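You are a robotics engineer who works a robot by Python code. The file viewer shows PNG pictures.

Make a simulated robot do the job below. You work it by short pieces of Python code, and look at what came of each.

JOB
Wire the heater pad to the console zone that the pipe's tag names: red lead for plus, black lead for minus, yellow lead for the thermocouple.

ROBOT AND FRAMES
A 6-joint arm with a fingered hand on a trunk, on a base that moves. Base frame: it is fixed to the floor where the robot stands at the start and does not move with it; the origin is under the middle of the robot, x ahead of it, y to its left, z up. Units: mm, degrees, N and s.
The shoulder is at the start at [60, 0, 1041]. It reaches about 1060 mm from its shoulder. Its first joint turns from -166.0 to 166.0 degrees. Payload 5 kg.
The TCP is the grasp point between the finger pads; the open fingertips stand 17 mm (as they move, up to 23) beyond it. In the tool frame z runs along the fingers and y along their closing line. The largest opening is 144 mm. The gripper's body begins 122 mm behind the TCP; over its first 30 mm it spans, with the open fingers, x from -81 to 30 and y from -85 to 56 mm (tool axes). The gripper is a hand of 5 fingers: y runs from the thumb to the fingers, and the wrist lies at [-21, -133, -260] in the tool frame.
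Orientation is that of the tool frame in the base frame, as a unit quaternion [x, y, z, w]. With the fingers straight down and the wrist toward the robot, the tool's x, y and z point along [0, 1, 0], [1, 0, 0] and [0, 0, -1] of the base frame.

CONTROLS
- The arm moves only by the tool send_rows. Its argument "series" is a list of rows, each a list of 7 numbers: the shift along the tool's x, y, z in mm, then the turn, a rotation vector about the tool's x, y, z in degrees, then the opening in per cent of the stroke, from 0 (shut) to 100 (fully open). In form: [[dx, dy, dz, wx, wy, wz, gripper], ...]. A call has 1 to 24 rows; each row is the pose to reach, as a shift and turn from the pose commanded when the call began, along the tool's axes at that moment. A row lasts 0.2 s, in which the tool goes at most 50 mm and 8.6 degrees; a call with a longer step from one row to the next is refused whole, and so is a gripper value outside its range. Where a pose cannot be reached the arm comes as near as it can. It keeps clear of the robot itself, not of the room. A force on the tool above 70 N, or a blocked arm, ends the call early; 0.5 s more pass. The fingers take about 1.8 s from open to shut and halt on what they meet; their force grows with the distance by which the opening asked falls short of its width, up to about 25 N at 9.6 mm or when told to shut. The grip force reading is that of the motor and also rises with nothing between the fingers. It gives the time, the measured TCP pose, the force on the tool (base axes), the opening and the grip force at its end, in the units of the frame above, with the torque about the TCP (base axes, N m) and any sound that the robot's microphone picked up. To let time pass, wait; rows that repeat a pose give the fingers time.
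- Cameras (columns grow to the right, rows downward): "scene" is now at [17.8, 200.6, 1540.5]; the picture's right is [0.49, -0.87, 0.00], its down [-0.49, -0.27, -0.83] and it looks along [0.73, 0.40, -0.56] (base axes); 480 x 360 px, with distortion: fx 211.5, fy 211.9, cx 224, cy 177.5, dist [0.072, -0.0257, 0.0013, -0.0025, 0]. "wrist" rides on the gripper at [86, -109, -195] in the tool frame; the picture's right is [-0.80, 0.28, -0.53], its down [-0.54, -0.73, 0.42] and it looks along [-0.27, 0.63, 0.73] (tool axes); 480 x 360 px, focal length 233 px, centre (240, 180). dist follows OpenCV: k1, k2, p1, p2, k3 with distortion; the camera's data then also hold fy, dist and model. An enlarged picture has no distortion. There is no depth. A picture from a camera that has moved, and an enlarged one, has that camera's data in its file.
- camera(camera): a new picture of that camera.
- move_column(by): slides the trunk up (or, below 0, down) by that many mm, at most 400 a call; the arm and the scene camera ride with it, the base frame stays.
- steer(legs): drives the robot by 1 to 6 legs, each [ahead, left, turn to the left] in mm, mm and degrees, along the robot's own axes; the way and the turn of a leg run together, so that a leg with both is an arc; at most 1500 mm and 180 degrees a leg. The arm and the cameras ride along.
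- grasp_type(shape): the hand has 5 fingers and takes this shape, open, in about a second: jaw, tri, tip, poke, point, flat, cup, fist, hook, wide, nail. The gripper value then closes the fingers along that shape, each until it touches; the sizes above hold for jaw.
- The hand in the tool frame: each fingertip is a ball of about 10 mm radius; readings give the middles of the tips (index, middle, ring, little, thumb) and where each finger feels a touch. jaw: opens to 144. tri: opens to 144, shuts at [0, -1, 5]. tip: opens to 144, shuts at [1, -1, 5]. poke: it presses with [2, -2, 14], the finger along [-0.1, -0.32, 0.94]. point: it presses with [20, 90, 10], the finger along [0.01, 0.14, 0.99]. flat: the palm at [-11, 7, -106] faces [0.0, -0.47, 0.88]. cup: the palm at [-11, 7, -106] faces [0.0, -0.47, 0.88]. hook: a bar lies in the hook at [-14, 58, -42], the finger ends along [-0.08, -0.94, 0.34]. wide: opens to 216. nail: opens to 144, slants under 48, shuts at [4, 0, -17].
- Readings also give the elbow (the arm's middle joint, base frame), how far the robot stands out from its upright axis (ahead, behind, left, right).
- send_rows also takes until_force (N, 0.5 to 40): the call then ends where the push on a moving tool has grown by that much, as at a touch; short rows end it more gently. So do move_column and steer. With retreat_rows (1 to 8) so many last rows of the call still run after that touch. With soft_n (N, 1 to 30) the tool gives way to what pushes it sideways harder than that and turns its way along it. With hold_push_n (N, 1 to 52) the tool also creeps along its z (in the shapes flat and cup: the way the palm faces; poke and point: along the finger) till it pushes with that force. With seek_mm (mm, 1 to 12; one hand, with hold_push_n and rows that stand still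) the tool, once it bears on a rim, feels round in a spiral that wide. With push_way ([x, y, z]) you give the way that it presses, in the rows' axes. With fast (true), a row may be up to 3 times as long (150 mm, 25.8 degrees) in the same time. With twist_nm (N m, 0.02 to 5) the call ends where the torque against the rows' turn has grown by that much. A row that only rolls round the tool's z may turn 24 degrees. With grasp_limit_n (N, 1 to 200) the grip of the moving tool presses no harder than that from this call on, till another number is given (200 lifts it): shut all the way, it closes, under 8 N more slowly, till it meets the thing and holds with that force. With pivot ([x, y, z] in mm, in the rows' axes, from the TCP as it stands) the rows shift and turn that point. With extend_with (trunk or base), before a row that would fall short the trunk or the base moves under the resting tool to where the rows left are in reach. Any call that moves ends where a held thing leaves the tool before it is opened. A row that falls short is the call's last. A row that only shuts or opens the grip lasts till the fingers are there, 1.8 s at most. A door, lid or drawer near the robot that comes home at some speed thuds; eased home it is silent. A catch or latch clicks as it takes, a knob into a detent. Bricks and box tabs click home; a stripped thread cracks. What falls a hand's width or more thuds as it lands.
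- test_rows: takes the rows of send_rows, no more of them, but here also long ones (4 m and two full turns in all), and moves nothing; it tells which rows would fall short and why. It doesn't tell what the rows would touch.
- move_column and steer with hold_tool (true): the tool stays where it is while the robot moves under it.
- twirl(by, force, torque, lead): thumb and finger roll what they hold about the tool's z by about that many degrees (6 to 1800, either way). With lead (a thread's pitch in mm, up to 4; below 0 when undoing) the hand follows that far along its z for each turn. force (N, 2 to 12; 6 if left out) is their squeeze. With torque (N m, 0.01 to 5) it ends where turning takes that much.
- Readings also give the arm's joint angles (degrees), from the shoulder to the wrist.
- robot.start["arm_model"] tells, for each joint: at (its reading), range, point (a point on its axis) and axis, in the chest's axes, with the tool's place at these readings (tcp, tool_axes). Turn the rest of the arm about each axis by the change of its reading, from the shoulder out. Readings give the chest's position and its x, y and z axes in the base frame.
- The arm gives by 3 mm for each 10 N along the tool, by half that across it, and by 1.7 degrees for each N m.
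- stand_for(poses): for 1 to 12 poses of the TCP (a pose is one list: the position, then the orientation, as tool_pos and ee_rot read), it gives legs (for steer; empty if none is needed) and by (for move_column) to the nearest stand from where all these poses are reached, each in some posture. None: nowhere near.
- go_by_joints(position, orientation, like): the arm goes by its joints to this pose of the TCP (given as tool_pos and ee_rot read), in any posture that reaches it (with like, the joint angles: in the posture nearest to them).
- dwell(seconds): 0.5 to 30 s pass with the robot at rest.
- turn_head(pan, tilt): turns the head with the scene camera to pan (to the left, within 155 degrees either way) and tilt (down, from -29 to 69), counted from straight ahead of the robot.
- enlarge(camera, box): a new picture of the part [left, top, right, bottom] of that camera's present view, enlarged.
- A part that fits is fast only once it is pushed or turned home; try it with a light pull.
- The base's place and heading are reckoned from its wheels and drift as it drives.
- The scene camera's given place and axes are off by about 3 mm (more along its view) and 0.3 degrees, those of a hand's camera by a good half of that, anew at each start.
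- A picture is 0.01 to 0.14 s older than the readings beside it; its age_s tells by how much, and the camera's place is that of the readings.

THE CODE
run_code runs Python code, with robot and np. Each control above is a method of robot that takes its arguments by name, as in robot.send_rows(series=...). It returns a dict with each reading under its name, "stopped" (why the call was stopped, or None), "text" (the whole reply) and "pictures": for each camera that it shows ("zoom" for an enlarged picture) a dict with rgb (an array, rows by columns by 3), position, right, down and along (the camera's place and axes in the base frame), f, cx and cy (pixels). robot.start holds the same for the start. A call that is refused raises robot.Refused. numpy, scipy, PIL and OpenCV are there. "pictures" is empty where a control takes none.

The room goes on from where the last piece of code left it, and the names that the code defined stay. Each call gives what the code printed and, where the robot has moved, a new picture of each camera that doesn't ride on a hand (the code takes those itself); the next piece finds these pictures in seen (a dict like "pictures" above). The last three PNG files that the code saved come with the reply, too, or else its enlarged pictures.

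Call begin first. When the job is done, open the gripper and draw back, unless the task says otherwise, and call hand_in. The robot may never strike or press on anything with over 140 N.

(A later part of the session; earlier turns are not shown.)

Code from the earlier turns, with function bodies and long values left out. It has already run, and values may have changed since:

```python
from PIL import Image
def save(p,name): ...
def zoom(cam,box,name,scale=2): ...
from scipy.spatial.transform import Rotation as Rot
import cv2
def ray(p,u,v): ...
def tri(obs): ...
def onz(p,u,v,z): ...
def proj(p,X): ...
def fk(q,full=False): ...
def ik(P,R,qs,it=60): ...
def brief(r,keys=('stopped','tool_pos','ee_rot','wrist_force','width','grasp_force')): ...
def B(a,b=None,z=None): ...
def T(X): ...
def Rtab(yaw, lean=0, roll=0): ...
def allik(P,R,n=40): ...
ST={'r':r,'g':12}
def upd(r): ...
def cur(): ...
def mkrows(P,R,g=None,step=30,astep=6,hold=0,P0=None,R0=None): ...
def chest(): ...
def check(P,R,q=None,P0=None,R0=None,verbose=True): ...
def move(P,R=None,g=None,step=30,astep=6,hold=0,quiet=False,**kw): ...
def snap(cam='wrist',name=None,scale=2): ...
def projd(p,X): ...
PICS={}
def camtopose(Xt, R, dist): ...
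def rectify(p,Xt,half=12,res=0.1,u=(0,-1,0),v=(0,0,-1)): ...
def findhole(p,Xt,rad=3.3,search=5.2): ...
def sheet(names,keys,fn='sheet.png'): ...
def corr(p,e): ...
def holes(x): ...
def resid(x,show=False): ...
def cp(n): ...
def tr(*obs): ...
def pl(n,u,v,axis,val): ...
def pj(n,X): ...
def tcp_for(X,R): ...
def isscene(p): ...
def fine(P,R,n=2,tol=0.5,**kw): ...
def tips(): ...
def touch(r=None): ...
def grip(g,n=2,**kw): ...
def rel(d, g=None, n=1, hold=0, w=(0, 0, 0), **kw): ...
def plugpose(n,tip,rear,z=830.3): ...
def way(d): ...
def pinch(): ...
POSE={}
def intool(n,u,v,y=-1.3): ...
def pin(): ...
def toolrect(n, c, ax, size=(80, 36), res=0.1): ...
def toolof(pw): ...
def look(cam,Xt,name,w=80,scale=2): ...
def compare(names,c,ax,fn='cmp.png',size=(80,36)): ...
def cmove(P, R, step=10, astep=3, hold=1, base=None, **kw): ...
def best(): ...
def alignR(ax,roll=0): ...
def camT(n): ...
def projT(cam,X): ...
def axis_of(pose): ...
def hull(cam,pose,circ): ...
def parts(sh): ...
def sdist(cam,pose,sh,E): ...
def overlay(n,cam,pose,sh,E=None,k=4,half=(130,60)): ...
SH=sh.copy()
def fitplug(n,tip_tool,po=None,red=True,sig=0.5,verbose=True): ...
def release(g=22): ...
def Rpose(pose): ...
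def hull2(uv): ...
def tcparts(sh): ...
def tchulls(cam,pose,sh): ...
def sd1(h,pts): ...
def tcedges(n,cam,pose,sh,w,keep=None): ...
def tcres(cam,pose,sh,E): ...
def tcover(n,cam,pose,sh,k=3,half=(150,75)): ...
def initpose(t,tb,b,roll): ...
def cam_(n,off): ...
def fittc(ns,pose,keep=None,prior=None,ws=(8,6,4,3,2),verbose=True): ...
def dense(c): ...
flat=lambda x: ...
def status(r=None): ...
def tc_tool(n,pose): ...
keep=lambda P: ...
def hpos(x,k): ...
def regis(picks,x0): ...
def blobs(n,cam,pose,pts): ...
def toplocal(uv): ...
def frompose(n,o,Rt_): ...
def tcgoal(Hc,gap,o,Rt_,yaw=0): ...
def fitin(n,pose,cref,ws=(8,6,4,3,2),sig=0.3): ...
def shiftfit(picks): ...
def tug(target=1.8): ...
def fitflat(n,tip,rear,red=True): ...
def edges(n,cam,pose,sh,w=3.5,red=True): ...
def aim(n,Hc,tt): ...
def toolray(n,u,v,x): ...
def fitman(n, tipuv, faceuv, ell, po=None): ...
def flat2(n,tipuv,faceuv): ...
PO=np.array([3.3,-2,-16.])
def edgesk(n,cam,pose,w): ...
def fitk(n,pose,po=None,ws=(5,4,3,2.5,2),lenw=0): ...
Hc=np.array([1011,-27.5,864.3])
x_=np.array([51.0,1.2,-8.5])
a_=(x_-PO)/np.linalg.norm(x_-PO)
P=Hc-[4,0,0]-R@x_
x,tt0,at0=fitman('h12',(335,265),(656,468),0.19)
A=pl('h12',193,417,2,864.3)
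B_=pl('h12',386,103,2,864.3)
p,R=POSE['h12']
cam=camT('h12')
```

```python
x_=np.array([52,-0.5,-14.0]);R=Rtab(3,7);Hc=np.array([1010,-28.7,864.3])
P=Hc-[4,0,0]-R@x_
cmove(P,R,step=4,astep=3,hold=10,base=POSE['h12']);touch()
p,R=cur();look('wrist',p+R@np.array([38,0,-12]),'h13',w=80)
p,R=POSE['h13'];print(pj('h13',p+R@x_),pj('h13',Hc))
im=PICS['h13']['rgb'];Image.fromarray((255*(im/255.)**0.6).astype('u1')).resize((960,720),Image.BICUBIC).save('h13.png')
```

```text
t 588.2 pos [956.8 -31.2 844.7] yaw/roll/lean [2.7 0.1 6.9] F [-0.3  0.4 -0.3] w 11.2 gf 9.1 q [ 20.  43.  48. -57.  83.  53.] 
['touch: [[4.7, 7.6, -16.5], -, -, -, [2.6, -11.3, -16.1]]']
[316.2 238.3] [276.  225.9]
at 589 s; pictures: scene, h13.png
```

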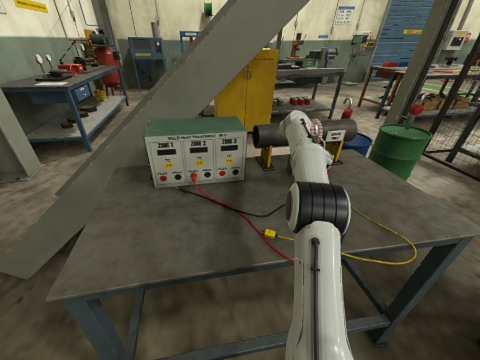

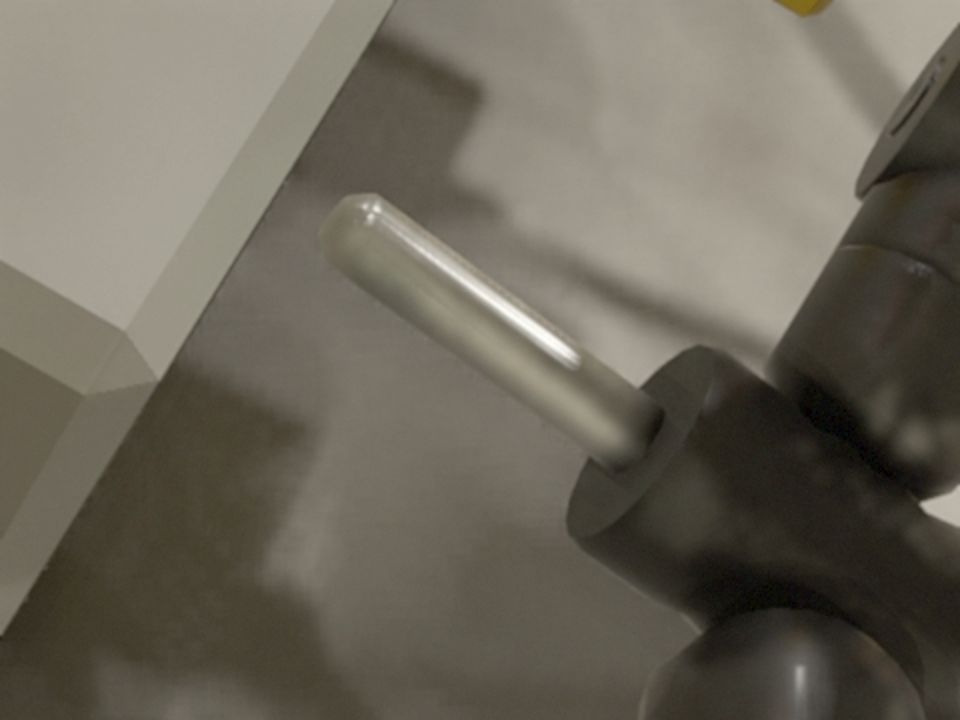

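```python
x,tt0,at0=fitman('h13',(343,216),(637,440),0.29)
Image.fromarray(overlay('h13',camT('h13'),x,SH,k=3,half=(150,90))).save('o.png')
c12=pl('h12',164,396,0,1009.5+0.0);print(c12, pl('h12',164,396,2,905),pl('h13',158,381,2,905),pl('h11',27,262,2,905),pl('h11',27,262,0,1010.9))
print(cur()[0]-POSE['h13'][0],pj('h13',x[:3]))
```

```text
man [1006.4  -29.5  869.    -1.6   10.6] tool [ 51.8  -0.  -17.9] yaw 4.2 pitch -3.7 [-1.4 -1.1  1.5  1.2  0.6  0.7]
[1009.5   11.4  913.2] [1009.9    7.3  905. ] [1011.5    7.5  905. ] [1010.9    8.3  905. ] [1010.9    8.3  905. ]
[-0.4  0.6 -0.3] [341.6 214.9]
at 589 s; pictures: o.png
```

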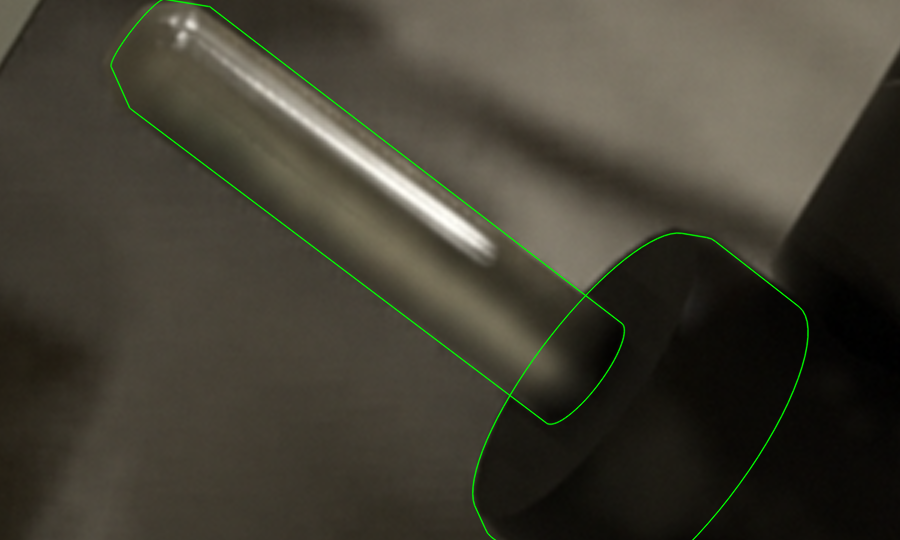

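```python
R=Rtab(3,17);X=np.array([953,-18,847.])
cmove(tcp_for(X,R),R,step=6,astep=4,hold=0,base=POSE['h13']);touch()
r=rel([0,0,-14],n=10,until_force=2.5);print(pin());touch()
grip(0,12,hold_push_n=3,push_way=way([0,0,-1]));print(pin())
p,R=cur();look('wrist',p+R@np.array([26,0,-8]),'h14',w=90)
```

```text
t 593.4 pos [953.9 -20.2 830.9] yaw/roll/lean [ 3.1 -0.2 17.1] F [ 0.1 -0.1 -0.9] w 12.0 gf 9.2 q [ 20.  33.  69. -52.  62.  71.] 
['touch: [[4.7, 7.7, -14.0], -, -, -, [2.7, -10.0, -16.9]]']
t 596.2 pos [955.3 -20.6 818.8] yaw/roll/lean [ 3.1 -0.3 17. ] F [1.1 1.5 1. ] w 11.1 gf 11.9 q [ 20.  33.  70. -52.  61.  72.] STOP:stopped in row 10: the force on the tool changed by as much as was asked; the commanded pose now lies on the row's line, as far along as the tool got
[953.6 -18.6 835.1]
['touch: [[5.4, 8.2, -13.0], -, -, -, [2.8, -10.7, -16.2]]']
t 598.7 pos [955.2 -20.6 818.4] yaw/roll/lean [ 3.1 -0.3 17. ] F [0.7 0.6 2.5] w 11.0 gf 20.0 q [ 20.  33.  70. -52.  61.  72.] 
[4.4, 14.2, -15.8] [2.9, -18.3, -18.3]
['touch: [[3.4, 7.6, -14.0], -, -, -, [3.1, -9.8, -15.3]]']
[953.5 -18.6 834.7]
at 599 s; pictures: scene, h14.png
```

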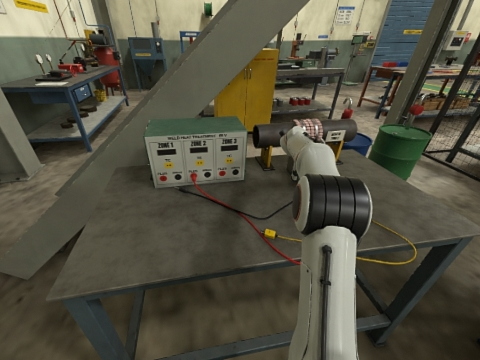

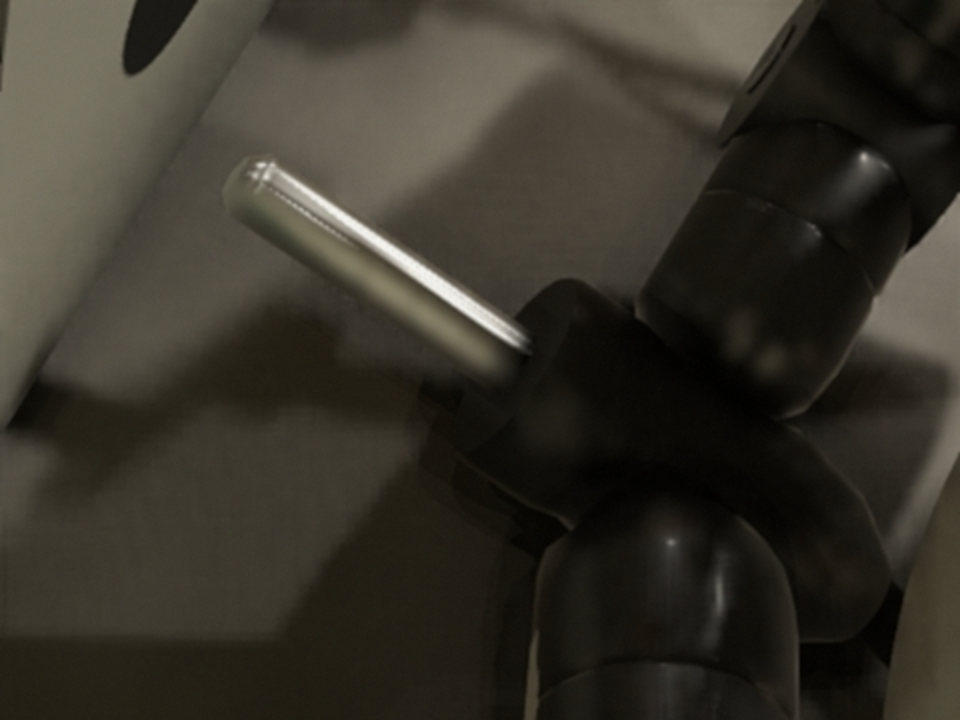

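```python
grip(0,15,grasp_limit_n=2.5,hold_push_n=4,push_way=way([0,0,-1]));print(pin())
p,R=cur();look('wrist',p+R@np.array([26,0,-8]),'h14',w=90)
```

```text
t 601.9 pos [953.8 -19.7 818.5] yaw/roll/lean [ 3.1 -0.3 17. ] F [ 1.2 -0.2  3.3] w 12.2 gf 2.5 q [ 20.  33.  70. -52.  61.  72.] 
[4.4, 14.2, -15.8] [3.9, -19.0, -18.0]
['touch: [[3.5, 8.1, -13.4], -, -, -, [3.0, -10.6, -16.2]]']
[952.2 -17.7 834.8]
at 602 s; pictures: scene, h14.png
```

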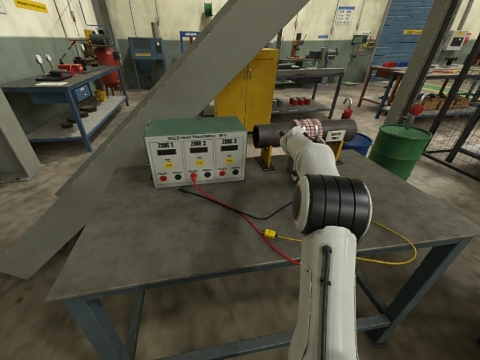

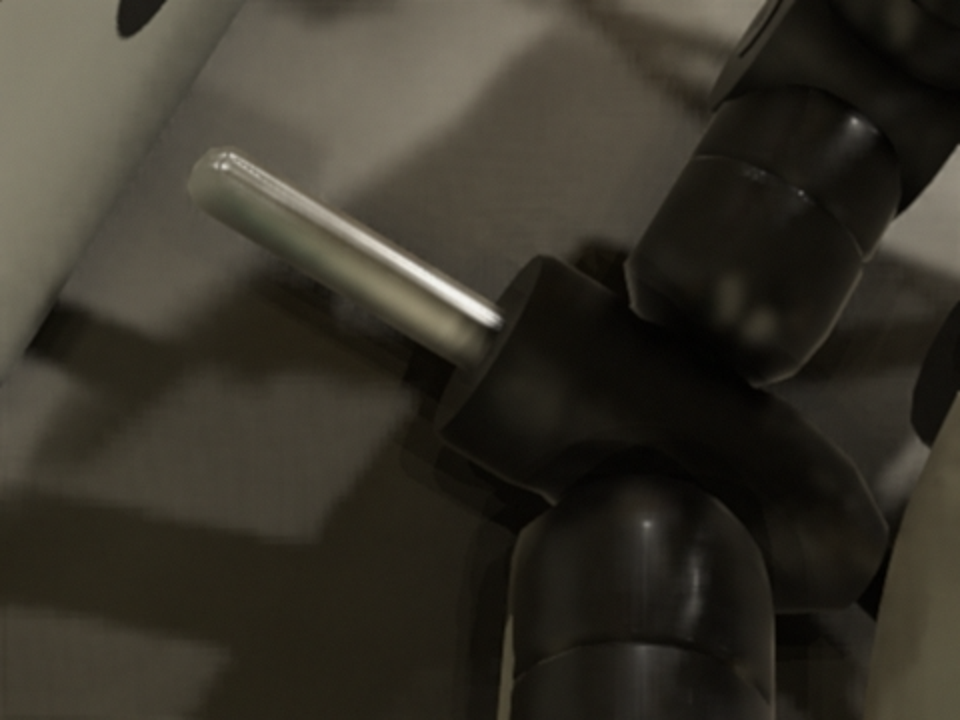

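```python
rel([0,0,1],n=1)
grip(12,4);print(pin())
r=rel([2,0,-8],n=6,until_force=2.5);print(pin());touch()
p,R=cur();look('wrist',p+R@np.array([26,0,-8]),'h15',w=90)
```

```text
t 602.2 pos [953.8 -19.8 818.7] yaw/roll/lean [ 3.1 -0.2 16.8] F [ 0.7 -0.   1.8] w 12.2 gf 2.7 q [ 20.  33.  70. -52.  61.  72.] 
t 603.6 pos [955.1 -19.8 818.3] yaw/roll/lean [ 3.1 -0.2 16.8] F [0.2 0.2 1.1] w 19.1 gf 0.1 q [ 20.  33.  70. -52.  61.  72.] 
[4.2, 19.9, -15.7] [3.1, -19.4, -17.7]
['touch: [[5.3, 11.6, -12.7], -, -, -, [-0.8, -10.6, -16.0]]']
[953.5 -17.8 834.6]
t 604.9 pos [955.  -21.3 815.6] yaw/roll/lean [ 3.1 -0.2 17.1] F [-0.6  1.   0.8] w 18.4 gf 0.1 q [ 20.  33.  70. -52.  61.  73.] STOP:stopped in row 4: the force on the tool changed by as much as was asked; the commanded pose now lies on the row's line, as far along as the tool got
[953.4 -19.3 831.9]
['touch: [[5.8, 12.1, -12.6], -, -, -, [-1.5, -11.5, -15.6]]']
at 605 s; pictures: scene, h15.png
```

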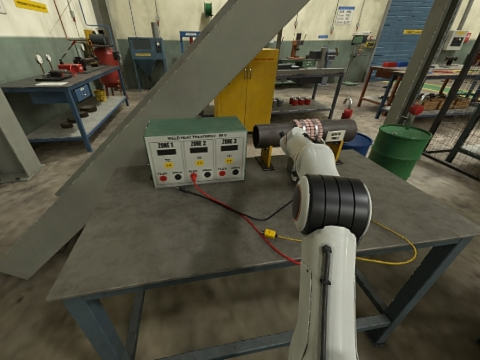

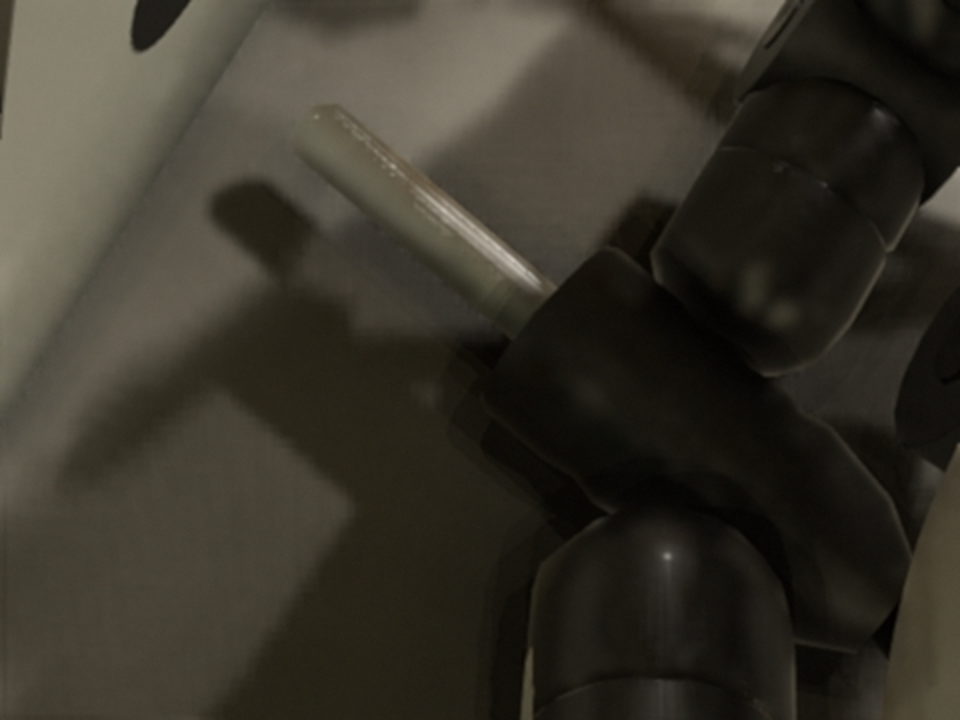

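```python
pose=flat2('h15',(308,123),(546,318))
p,R0=POSE['h15'];X=p+R0@PO;print(X)
R=Rtab(0,22);cmove(tcp_for(X+[0.5,0,0],R),R,step=3,astep=2,hold=0,base=POSE['h15'])
r=rel([0,0,-4],n=4,until_force=2.5);print(pin());touch()
grip(0,3,grasp_limit_n=5,hold_push_n=3,push_way=way([0,0,-1]))
grip(0,2,grasp_limit_n=11)
grip(0,3,grasp_limit_n=20)
p,R=cur();look('wrist',p+R@np.array([26,0,-8]),'h16',w=90)
```

```text
tip [999.7 -34.8 830. ] len 28.8 yaw -15.9 pinch [954.  -21.8 830. ]
[953.6 -19.5 831.9]
t 606.3 pos [957.3 -18.5 817.1] yaw/roll/lean [ 0.2  0.3 22.1] F [ 0.6 -0.7 -0.1] w 17.2 gf 0.0 q [ 20.  31.  74. -53.  56.  82.] 
t 607.6 pos [957.2 -19.4 814.8] yaw/roll/lean [ 0.2  0.2 22. ] F [ 0.9 -0.3  1.1] w 18.1 gf 0.1 q [ 20.  31.  75. -53.  56.  82.] STOP:stopped in row 4: the force on the tool changed by as much as was asked; the commanded pose now lies on the row's line, as far along as the tool got
[954.2 -17.5 830.9]
['touch: [[6.4, 11.6, -13.4], -, -, -, [-1.7, -11.0, -18.0]]']
t 608.9 pos [957.5 -19.5 814.4] yaw/roll/lean [ 0.2  0.2 22. ] F [-0.1  0.9  3.2] w 16.7 gf 5.2 q [ 20.  31.  75. -53.  56.  82.] 
[4.8, 18.3, -16.4] [2.1, -18.8, -18.1]
['touch: [[5.1, 10.1, -12.9], -, -, -, [-0.4, -9.7, -17.1]]']
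t 609.8 pos [956.7 -20.2 815.1] yaw/roll/lean [ 0.2  0.2 22. ] F [0.2 0.5 2.5] w 16.2 gf 10.7 q [ 20.  31.  75. -53.  56.  82.] 
[3.9, 18.2, -16.4] [2.5, -18.5, -18.8]
['touch: [[5.0, 11.1, -13.6], -, -, -, [0.0, -10.2, -16.7]]']
t 610.5 pos [956.5 -20.2 814.8] yaw/roll/lean [ 0.1  0.3 22. ] F [-0.2  1.   2.2] w 15.5 gf 20.1 q [ 20.  31.  75. -53.  56.  82.] 
[5.3, 16.3, -15.8] [4.1, -17.2, -19.2]
['touch: [[5.6, 11.2, -14.5], -, -, -, [1.4, -8.1, -16.4]]']
at 611 s; pictures: scene, o.png, h16.png
```

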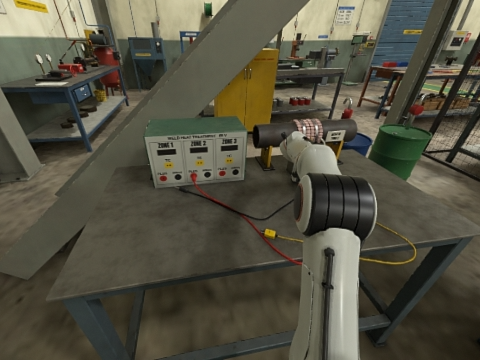

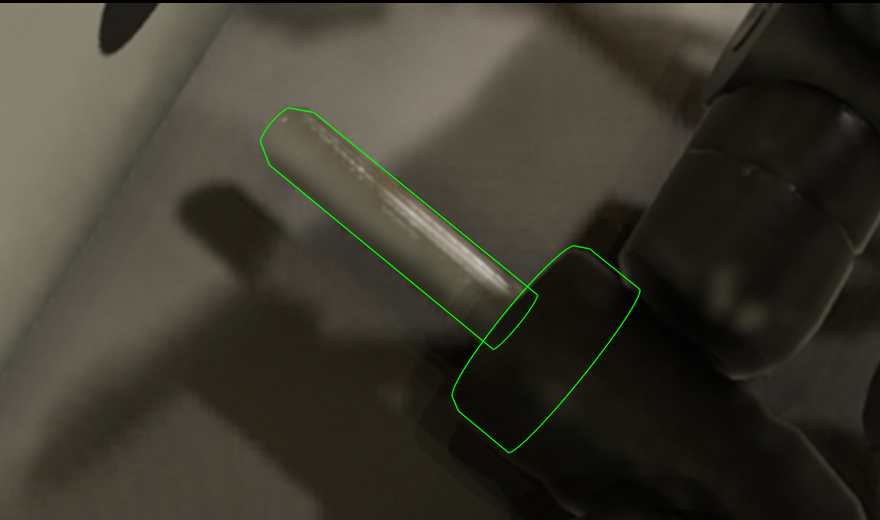

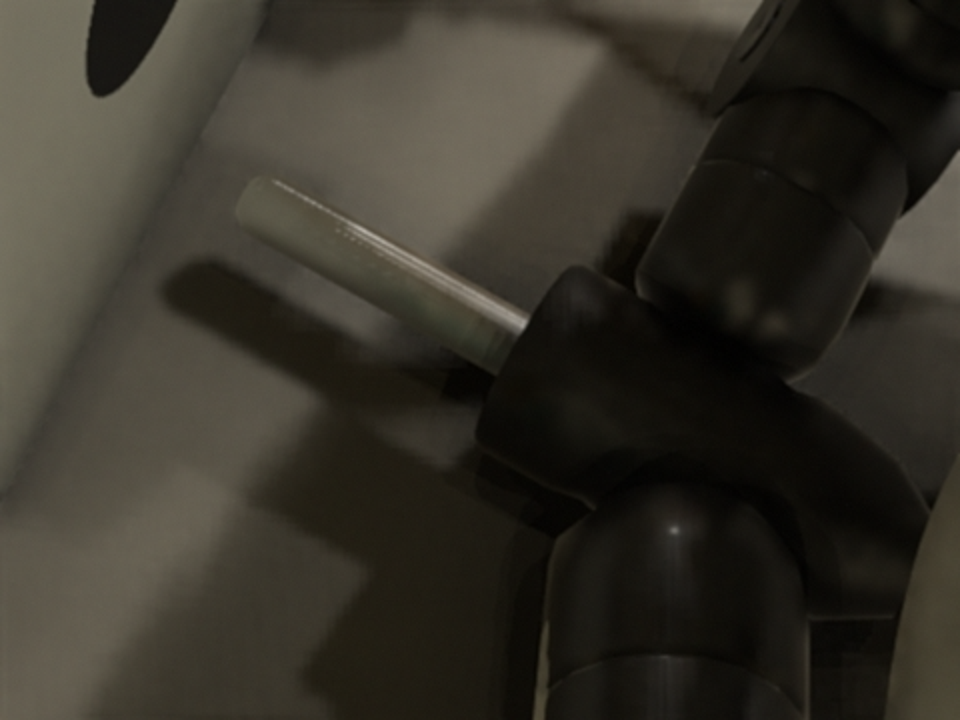

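```python
import time
pose=flat2('h16',(246,196),(526,358))
p,R=POSE['h16'];tt=R.T@(pose[:3]-p);at=R.T@axis_of(pose);L=(tt-np.array([3.3,0,-16]))@at;po_=tt-L*at;print(tt,at,L,po_)
def track(n,tt,at,po,rng=(-14,4),dy=0,ov=True):
    p,R=POSE[n];cam=camT(n);L=(tt-po)@at
    img=cv2.GaussianBlur(PICS[n]['rgb'].astype('f4'),(0,0),1.0)**0.6
    gx=cv2.Sobel(img,cv2.CV_32F,1,0);gy=cv2.Sobel(img,cv2.CV_32F,0,1)
    v0=np.cross(at,po-np.array([86,-109,-195.]));v0/=np.linalg.norm(v0)
    def mk(x):
        a=Rot.from_euler('y',-x[0],degrees=True).apply(at);t=po+(L+x[1])*a+x[2]*v0;e=R@a
        return np.r_[p+R@t,np.degrees(np.arctan2(e[1],e[0])),np.degrees(np.arcsin(e[2]))],t,a
    def sc(x):
        ps=mk(x)[0];S_=0;N=0
        for k,(circ,smax) in enumerate(parts(SH)):
            uv,S,d,l,nrm=hull(cam,ps,circ);cum=np.r_[0,np.cumsum(l)];ts=np.linspace(0,cum[-1],160,endpoint=False)
            j=np.searchsorted(cum,ts,'right')-1;f=(ts-cum[j])/l[j];pts=uv[j]+d[j]*f[:,None];s=S[j]+(np.roll(S,-1)[j]-S[j])*f;m=s<smax
            q=(pts[m]-0.5).astype('f4');nn=nrm[j][m]
            g=cv2.remap(gx,q[None,:,0],q[None,:,1],cv2.INTER_LINEAR)[0]*nn[:,:1]+cv2.remap(gy,q[None,:,0],q[None,:,1],cv2.INTER_LINEAR)[0]*nn[:,1:]
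            v=np.linalg.norm(g,axis=1);S_+=np.mean(np.minimum(v,6))*(1.5 if k==0 else 1)
        return S_
    c=[(sc([th,0,o]),th,o) for th in np.arange(rng[0],rng[1]+.1,1.0) for o in (-0.6,0,0.6)]
    _,th,o=max(c)
    from scipy.optimize import minimize
    s=minimize(lambda x:-sc(x),[th,0,o],method='Nelder-Mead',options=dict(initial_simplex=np.array([th,0,o])+np.r_[np.zeros((1,3)),np.diag([0.6,0.4,0.3])],maxfev=50))
    ps,t,a=mk(s.x);print(n,'dpitch,dlen,off',s.x.round(2),'score %.1f'%-s.fun,'tip',ps[:3],'yaw,pitch',ps[3:],'tool',t)
    return ps,t,a
ims=[]
for n,t_,po2,rg in [('h16',tt,po_,(-6,6)),('h10',np.array([48.6,6.1,0.6]),np.array([3.3,-2,-16.]),(-12,4)),('h12',np.array([50.5,0.5,-6.8]),np.array([3.3,-2,-16.]),(-12,4))]:
    a_=(t_-po2)/np.linalg.norm(t_-po2);t0=time.time();ps,t,a=track(n,t_,a_,po2,rg);print(time.time()-t0)
    ims.append(overlay(n,camT(n),ps,SH,k=2,half=(200,75)))
Image.fromarray((255*(np.vstack(ims)/255.)**0.7).astype('u1')).save('o.png')
```

```text
tip [1001.6  -28.   830. ] len 29.9 yaw -10.9 pinch [955. -19. 830.]
[48.   8.   1.6] [0.9 0.2 0.4] 48.711821160978445 [  3.6  -1.2 -16.2]
h16 dpitch,dlen,off [ 2.3  0.1 -0.7] score 8.6 tip [1001.6  -28.6  828.4] yaw,pitch [-10.9  -2.2] tool [47.4  8.6  3.1]
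0.15539121627807617
h10 dpitch,dlen,off [-4.8 -0.2  0.4] score 11.8 tip [996.5 -28.5 868.4] yaw,pitch [1.1 5.2] tool [49.6  5.7 -3.1]
0.14796018600463867
h12 dpitch,dlen,off [-7.8  0.5  0.9] score 13.2 tip [1006.1  -27.2  868.7] yaw,pitch [0.8 5.6] tool [ 51.8  -0.2 -12.8]
0.14001083374023438
at 611 s; pictures: o.png
```

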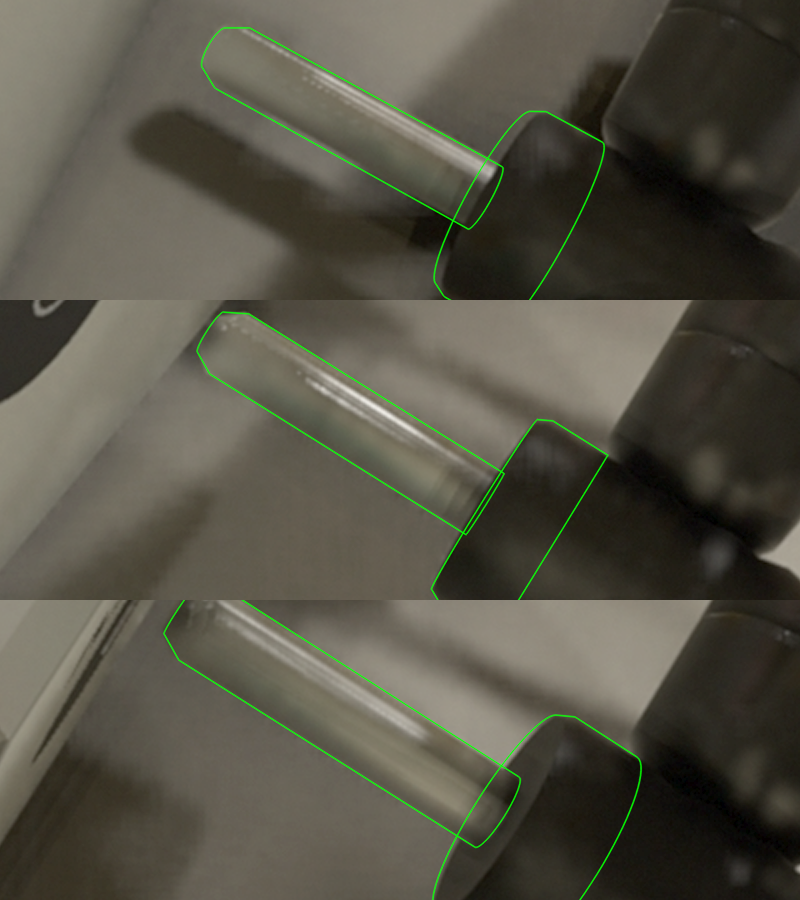

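```python
PO=np.array([3.3,-1.5,-16.])
R=Rtab(4,22);X=np.array([951,-24,834.5]);cmove(tcp_for(X,R),R,step=3,astep=2,hold=0,base=POSE['h16']);touch()
upd(robot.dwell(seconds=9));status();touch()
p,R=cur();look('wrist',p+R@np.array([26,0,-8]),'h17',w=90)
r=rel([0,0,-6],n=6,until_force=2.5);print(pin());touch()
p,R=cur();look('wrist',p+R@np.array([26,0,-8]),'h18',w=90)
```

```text
t 611.6 pos [954.8 -24.3 818.5] yaw/roll/lean [ 4.2  0.1 22.2] F [ 0.   0.3 -0.4] w 13.9 gf 9.2 q [ 22.  30.  76. -50.  52.  78.] 
['touch: [[5.0, 10.7, -13.6], -, -, -, [-0.2, -9.5, -16.6]]']
t 620.6 pos [955.  -24.1 818.5] yaw/roll/lean [ 4.2  0.1 22.1] F [ 0.1  0.7 -0.2] w 14.0 gf 9.0 q [ 22.  30.  76. -50.  52.  78.] 
['touch: [[5.5, 11.2, -13.8], -, -, -, [-0.2, -8.7, -16.0]]']
t 622.3 pos [953.6 -24.2 815.7] yaw/roll/lean [ 4.2  0.1 22.1] F [-1.3  0.2  1.5] w 13.7 gf 12.2 q [ 22.  30.  76. -50.  51.  78.] STOP:stopped in row 6: the force on the tool changed by as much as was asked; the commanded pose now lies on the row's line, as far along as the tool got
[950.5 -22.9 831.8]
['touch: [[4.8, 10.4, -13.4], -, -, -, [-0.1, -9.7, -16.2]]']
at 622 s; pictures: scene, h17.png, h18.png
```

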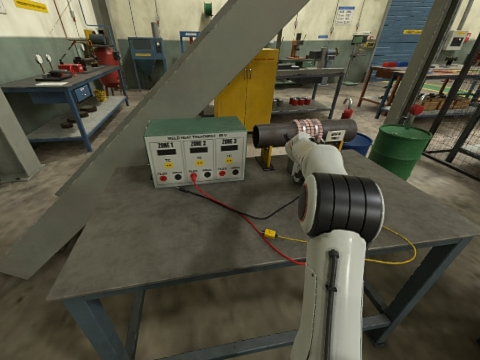

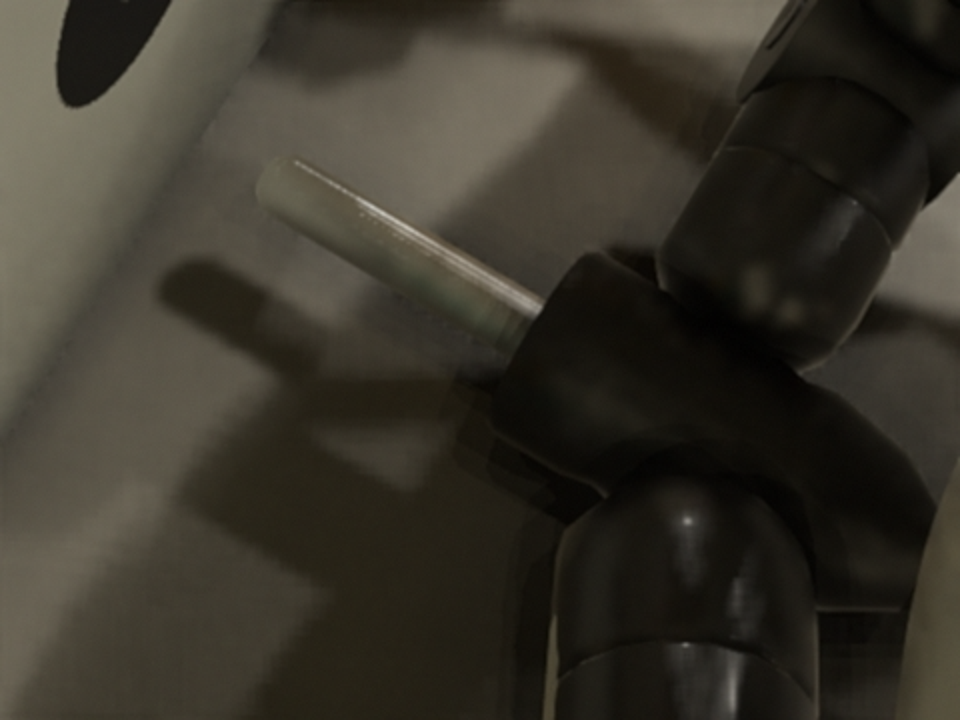

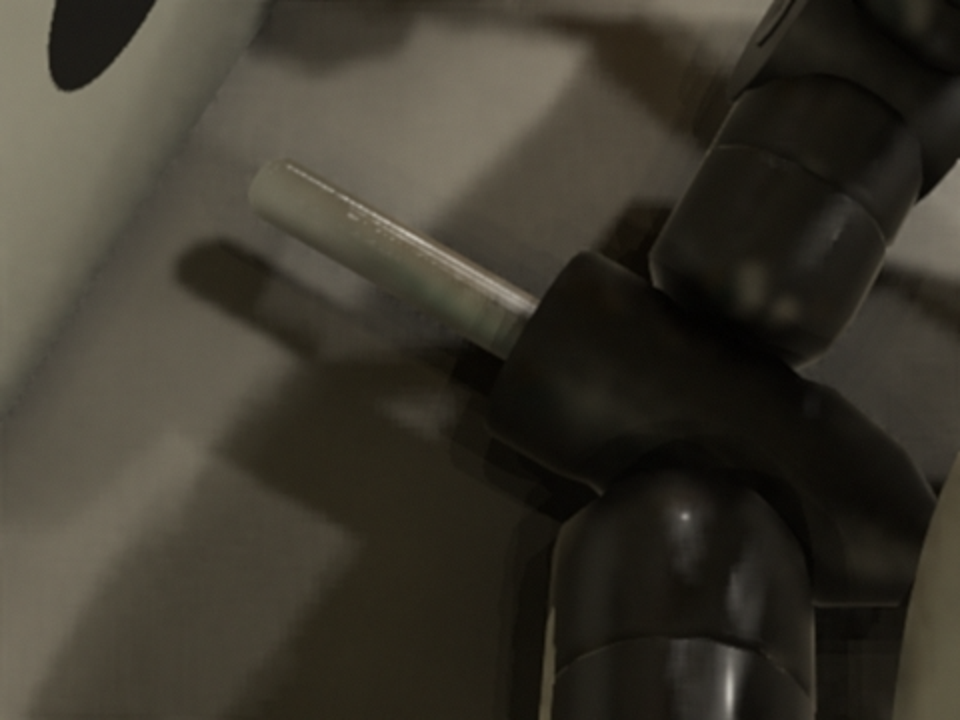

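```python
pose=flat2('h18',(258,180),(534,343))
p,R=POSE['h18'];tt=R.T@(pose[:3]-p);at=R.T@axis_of(pose);L=(tt-np.array([3.3,0,-16]))@at;po_=tt-L*at;print(tt,at,L,po_)
Hc=np.array([1011.2,-28.2,864.3])
R=Rot.from_euler('z',-1.5,degrees=True).as_matrix()@alignR(at,0);P=Hc-[6,0,0]-R@tt
t0=ST['r']['time'] if 'time' in ST['r'] else None
cmove(P,R,step=9,astep=3,hold=1,base=POSE['h18'])
p,R_=cur();look('wrist',p+R_@np.array([40,6,-2]),'h19',w=80)
ps,t1,a1=track('h19',tt,at,po_,(-9,4))
hz=findhole(cp('h19'),Hc)[3];cam=camT('h19');d=hz-cam[0];hole=cam[0]+d*(864.3-cam[0][2])/d[2];print('hole',hole)
D=hole-ps[:3];print('D',D)
go=abs(D[1])<4 and abs(D[2])<5 and 2<D[0]<10
if go:
    dz=D[2]+0.5-0.25*max(0,ps[4]);db=D[1]+0.3
    R_=cur()[1];rows=[]
    for v in [(0.5,db,dz),(2,db,dz)]+[(2+2*k,db,dz) for k in range(1,9)]:
        rows.append([*map(float,R_.T@np.array(v)),0,0,0,0])
    r=upd(robot.send_rows(series=rows,until_force=3));status();touch()
p,R_=cur();look('wrist',p+R_@np.array([30,6,-4]),'h20',w=80)
Image.fromarray((255*(overlay('h19',camT('h19'),ps,SH,k=2,half=(220,120))/255.)**0.7).astype('u1')).save('o.png')
```

```text
tip [999.1 -31.3 830. ] len 29.8 yaw -7.5 pinch [952.  -25.1 830. ]
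[47.4  8.6  3.2] [0.9 0.2 0.4] 48.833980107928205 [  3.   -1.2 -14.7]
t 623.5 pos [960.7 -26.9 850.6] yaw/roll/lean [10.1 -0.1 22. ] F [-0.6  0.9 -1. ] w 13.0 gf 8.9 q [ 23.  29.  73. -43.  51.  66.] 
h19 dpitch,dlen,off [ 0.7  0.3 -0.9] score 9.2 tip [1006.5  -29.8  863.7] yaw,pitch [-1.5 -0.7] tool [47.5  9.4  3.4]
hole [1010.   -28.7  864.3]
D [3.5 1.  0.6]
t 626.8 pos [972.4 -24.5 850.4] yaw/roll/lean [ 9.8 -0.2 22.1] F [-1.4  0.3 -0.1] w 12.1 gf 20.1 q [ 22.  31.  70. -44.  52.  66.] STOP:stopped in row 9: the force on the tool changed by as much as was asked; the commanded pose now lies on the row's line, as far along as the tool got
['touch: [[6.4, 11.7, -11.4], -, -, -, [1.1, -8.3, -16.1]]']
at 627 s; pictures: scene, h19.png, h20.png, o.png
```

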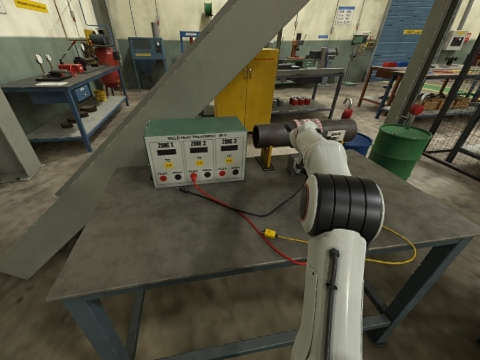

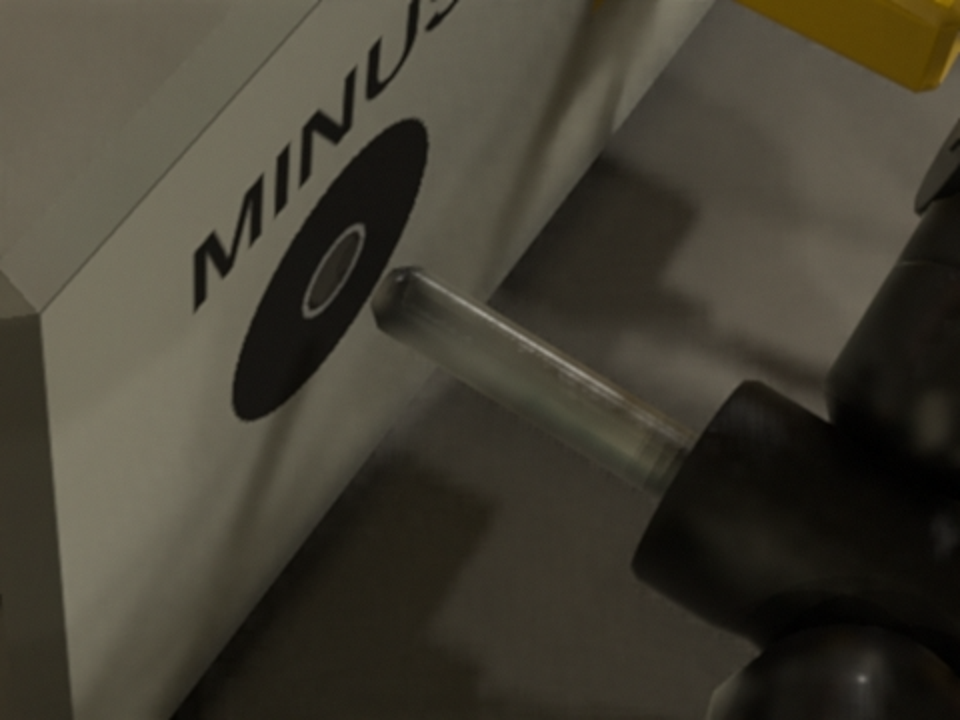

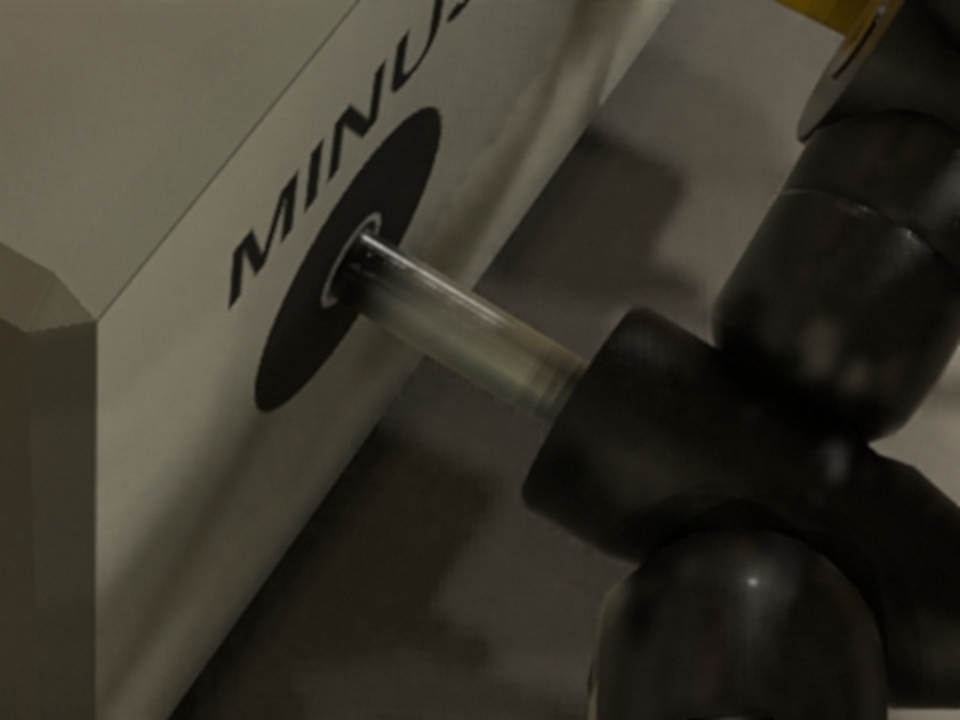

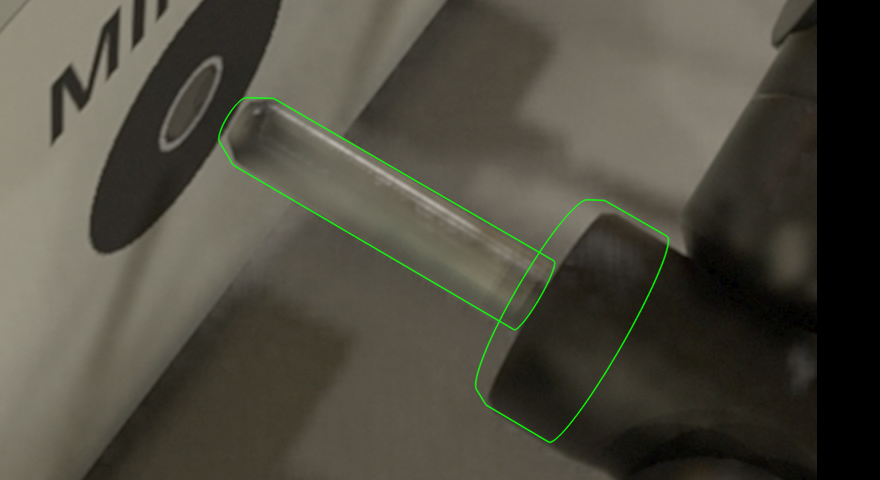

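```python
r=rel([12,-0.8,0],n=12,until_force=18,grasp_limit_n=25);touch()
p,R_=cur();look('wrist',p+R_@np.array([22,4,-6]),'h21',w=80)
```

```text
t 629.5 pos [983.3 -26.8 851.9] yaw/roll/lean [10.  -0.3 22.2] F [-8.4  1.8  1.6] w 12.0 gf 25.1 q [ 22.  33.  67. -44.  54.  65.] 
['touch: [[5.2, 10.9, -11.2], -, -, -, [-0.5, -8.4, -16.8]]']
at 629 s; pictures: scene, h21.png
```

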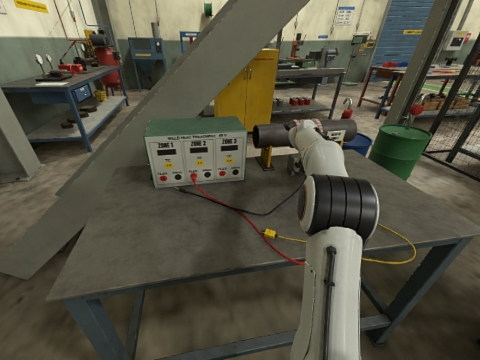

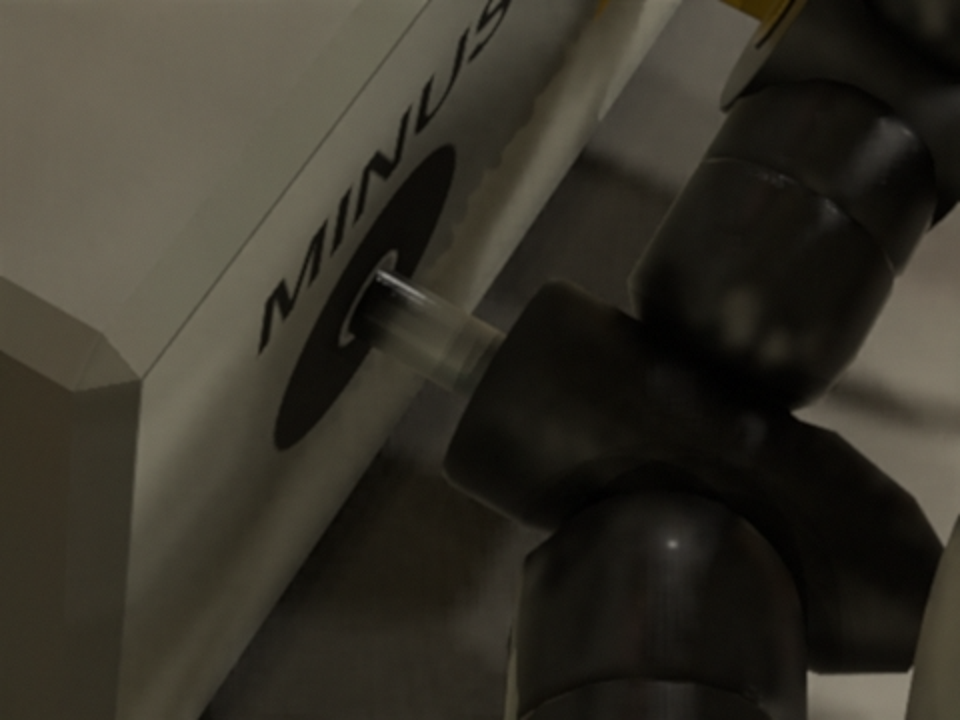

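```python
r=rel([15,0.6,0.5],n=15,until_force=15,grasp_limit_n=25);touch()
p,R_=cur();look('wrist',p+R_@np.array([18,4,-8]),'h22',w=80)
```

```text
t 632.7 pos [994.5 -25.9 853.4] yaw/roll/lean [ 9.5 -0.4 22.3] F [-16.9   1.8   2.6] w 12.3 gf 24.7 q [ 22.  35.  63. -44.  55.  65.] 
['touch: [[5.3, 11.1, -10.1], -, -, -, [-0.4, -8.7, -17.3]]']
at 633 s; pictures: scene, h22.png
```

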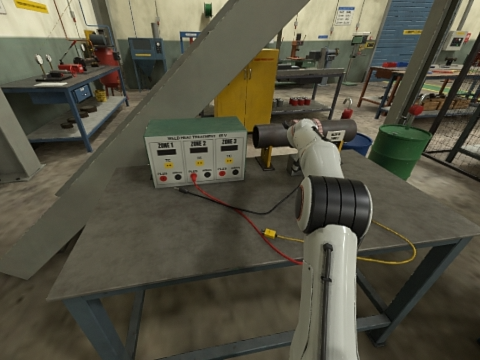

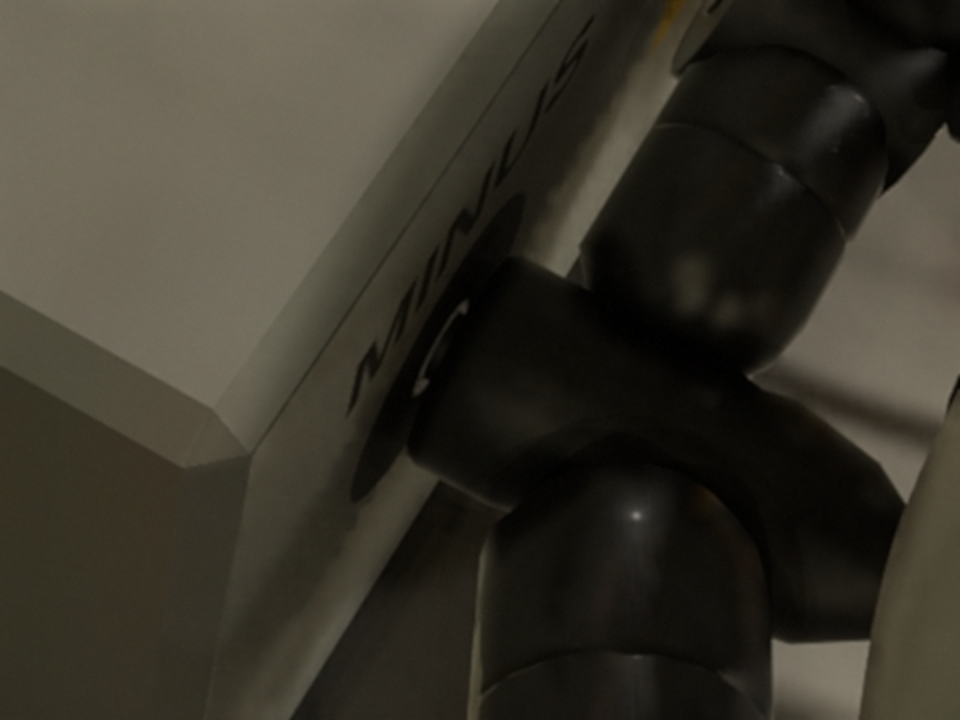

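```python
r=rel([4,0.3,0.4],n=6,hold=1,until_force=9,grasp_limit_n=25);touch()
p,R_=cur();look('wrist',p+R_@np.array([18,4,-8]),'h23',w=80)
```

```text
t 634.2 pos [996.5 -26.5 854.7] yaw/roll/lean [ 9.3 -0.5 22.3] F [-21.6   2.9   2.4] w 12.3 gf 25.0 q [ 22.  36.  63. -44.  56.  65.] 
  !! heard: snap
['touch: [[6.0, 11.6, -9.5], -, -, -, [-0.1, -8.6, -16.0]]', 'heard: snap']
at 634 s; pictures: scene, h23.png
```

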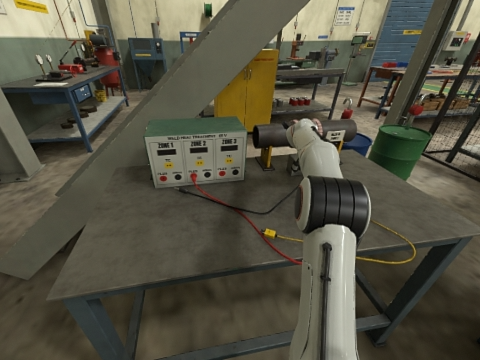

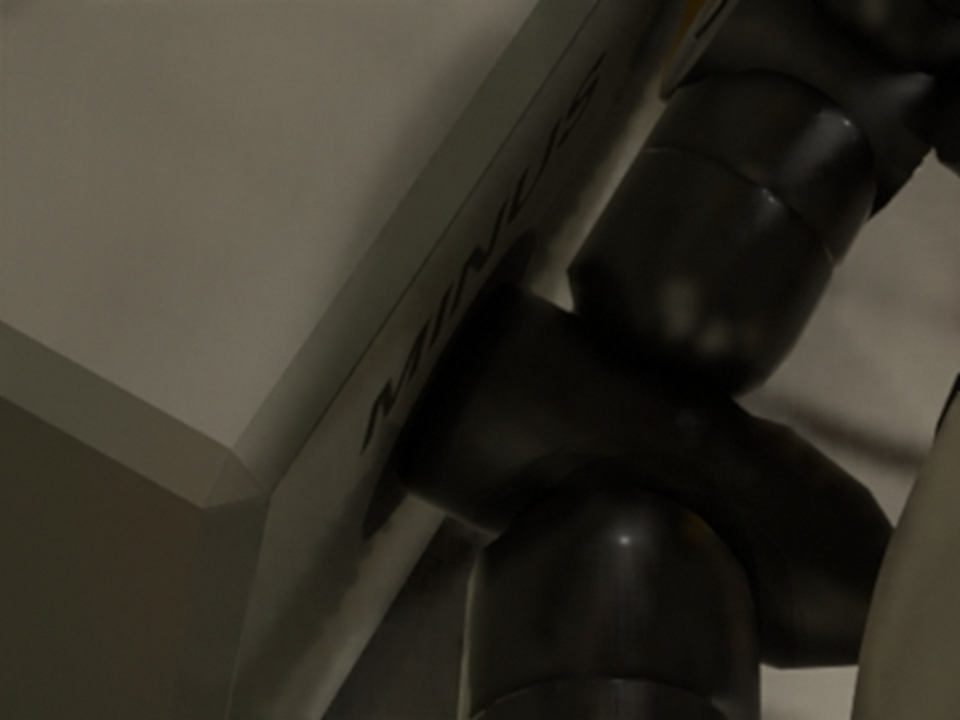

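```python
tug(2.5)
release(19)
R=cur()[1];up=R@np.array([0,0,-1.]);print(up)
rel(up*25+np.array([-4,0,0]),n=5,until_force=3)
rel([-45,15,35],n=5)
look('wrist',[1000,-60,864],'chk',w=120);snap('scene','s.png')
```

```text
t 635.3 pos [996.3 -26.3 854.9] yaw/roll/lean [ 9.5 -0.4 22.3] F [-13.1   0.3   0.9] w 12.0 gf 24.9 q [ 22.  35.  63. -44.  56.  65.] 
t 636.5 pos [993.3 -25.  852.7] yaw/roll/lean [10.1 -0.3 22. ] F [-0.8 -1.9  1.2] w 10.8 gf 24.6 q [ 22.  35.  64. -44.  55.  64.] 
t 637.6 pos [993.  -24.9 852.6] yaw/roll/lean [ 9.8 -0.3 22.1] F [-0.7 -2.3  2.2] w 10.8 gf 24.9 q [ 22.  35.  64. -44.  55.  64.] 
t 638.7 pos [994.  -24.5 853.6] yaw/roll/lean [10.  -0.3 22. ] F [ 2.9 -2.9  2.7] w 10.7 gf 25.0 q [ 22.  35.  64. -44.  55.  64.] 
t 639.2 pos [994.1 -24.5 853.6] yaw/roll/lean [10.  -0.3 22. ] F [ 1.7 -3.7  2.6] w 10.7 gf 24.7 q [ 22.  35.  64. -44.  55.  64.] 
t 641.8 pos [994.9 -21.7 854.7] yaw/roll/lean [10.1 -0.9 22. ] F [0.6 4.9 2.6] w 27.3 gf 0.0 q [ 21.  35.  64. -44.  55.  65.] 
['touch: [[-2.0, 54.6, -20.5], -, -, -, -]']
[-0.4 -0.1  0.9]
t 643.3 pos [980.8 -23.6 875.9] yaw/roll/lean [10.3 -0.1 22.2] F [-0.  -0.6 -0.3] w 30.3 gf 0.1 q [ 22.  32.  65. -42.  56.  62.] 
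t 644.8 pos [935.9 -10.7 910. ] yaw/roll/lean [10.1 -0.2 22.3] F [-0.  -0.3  0.4] w 30.3 gf 0.1 q [ 23.  23.  74. -42.  56.  62.]
at 645 s; pictures: scene, chk.png, s.png
```

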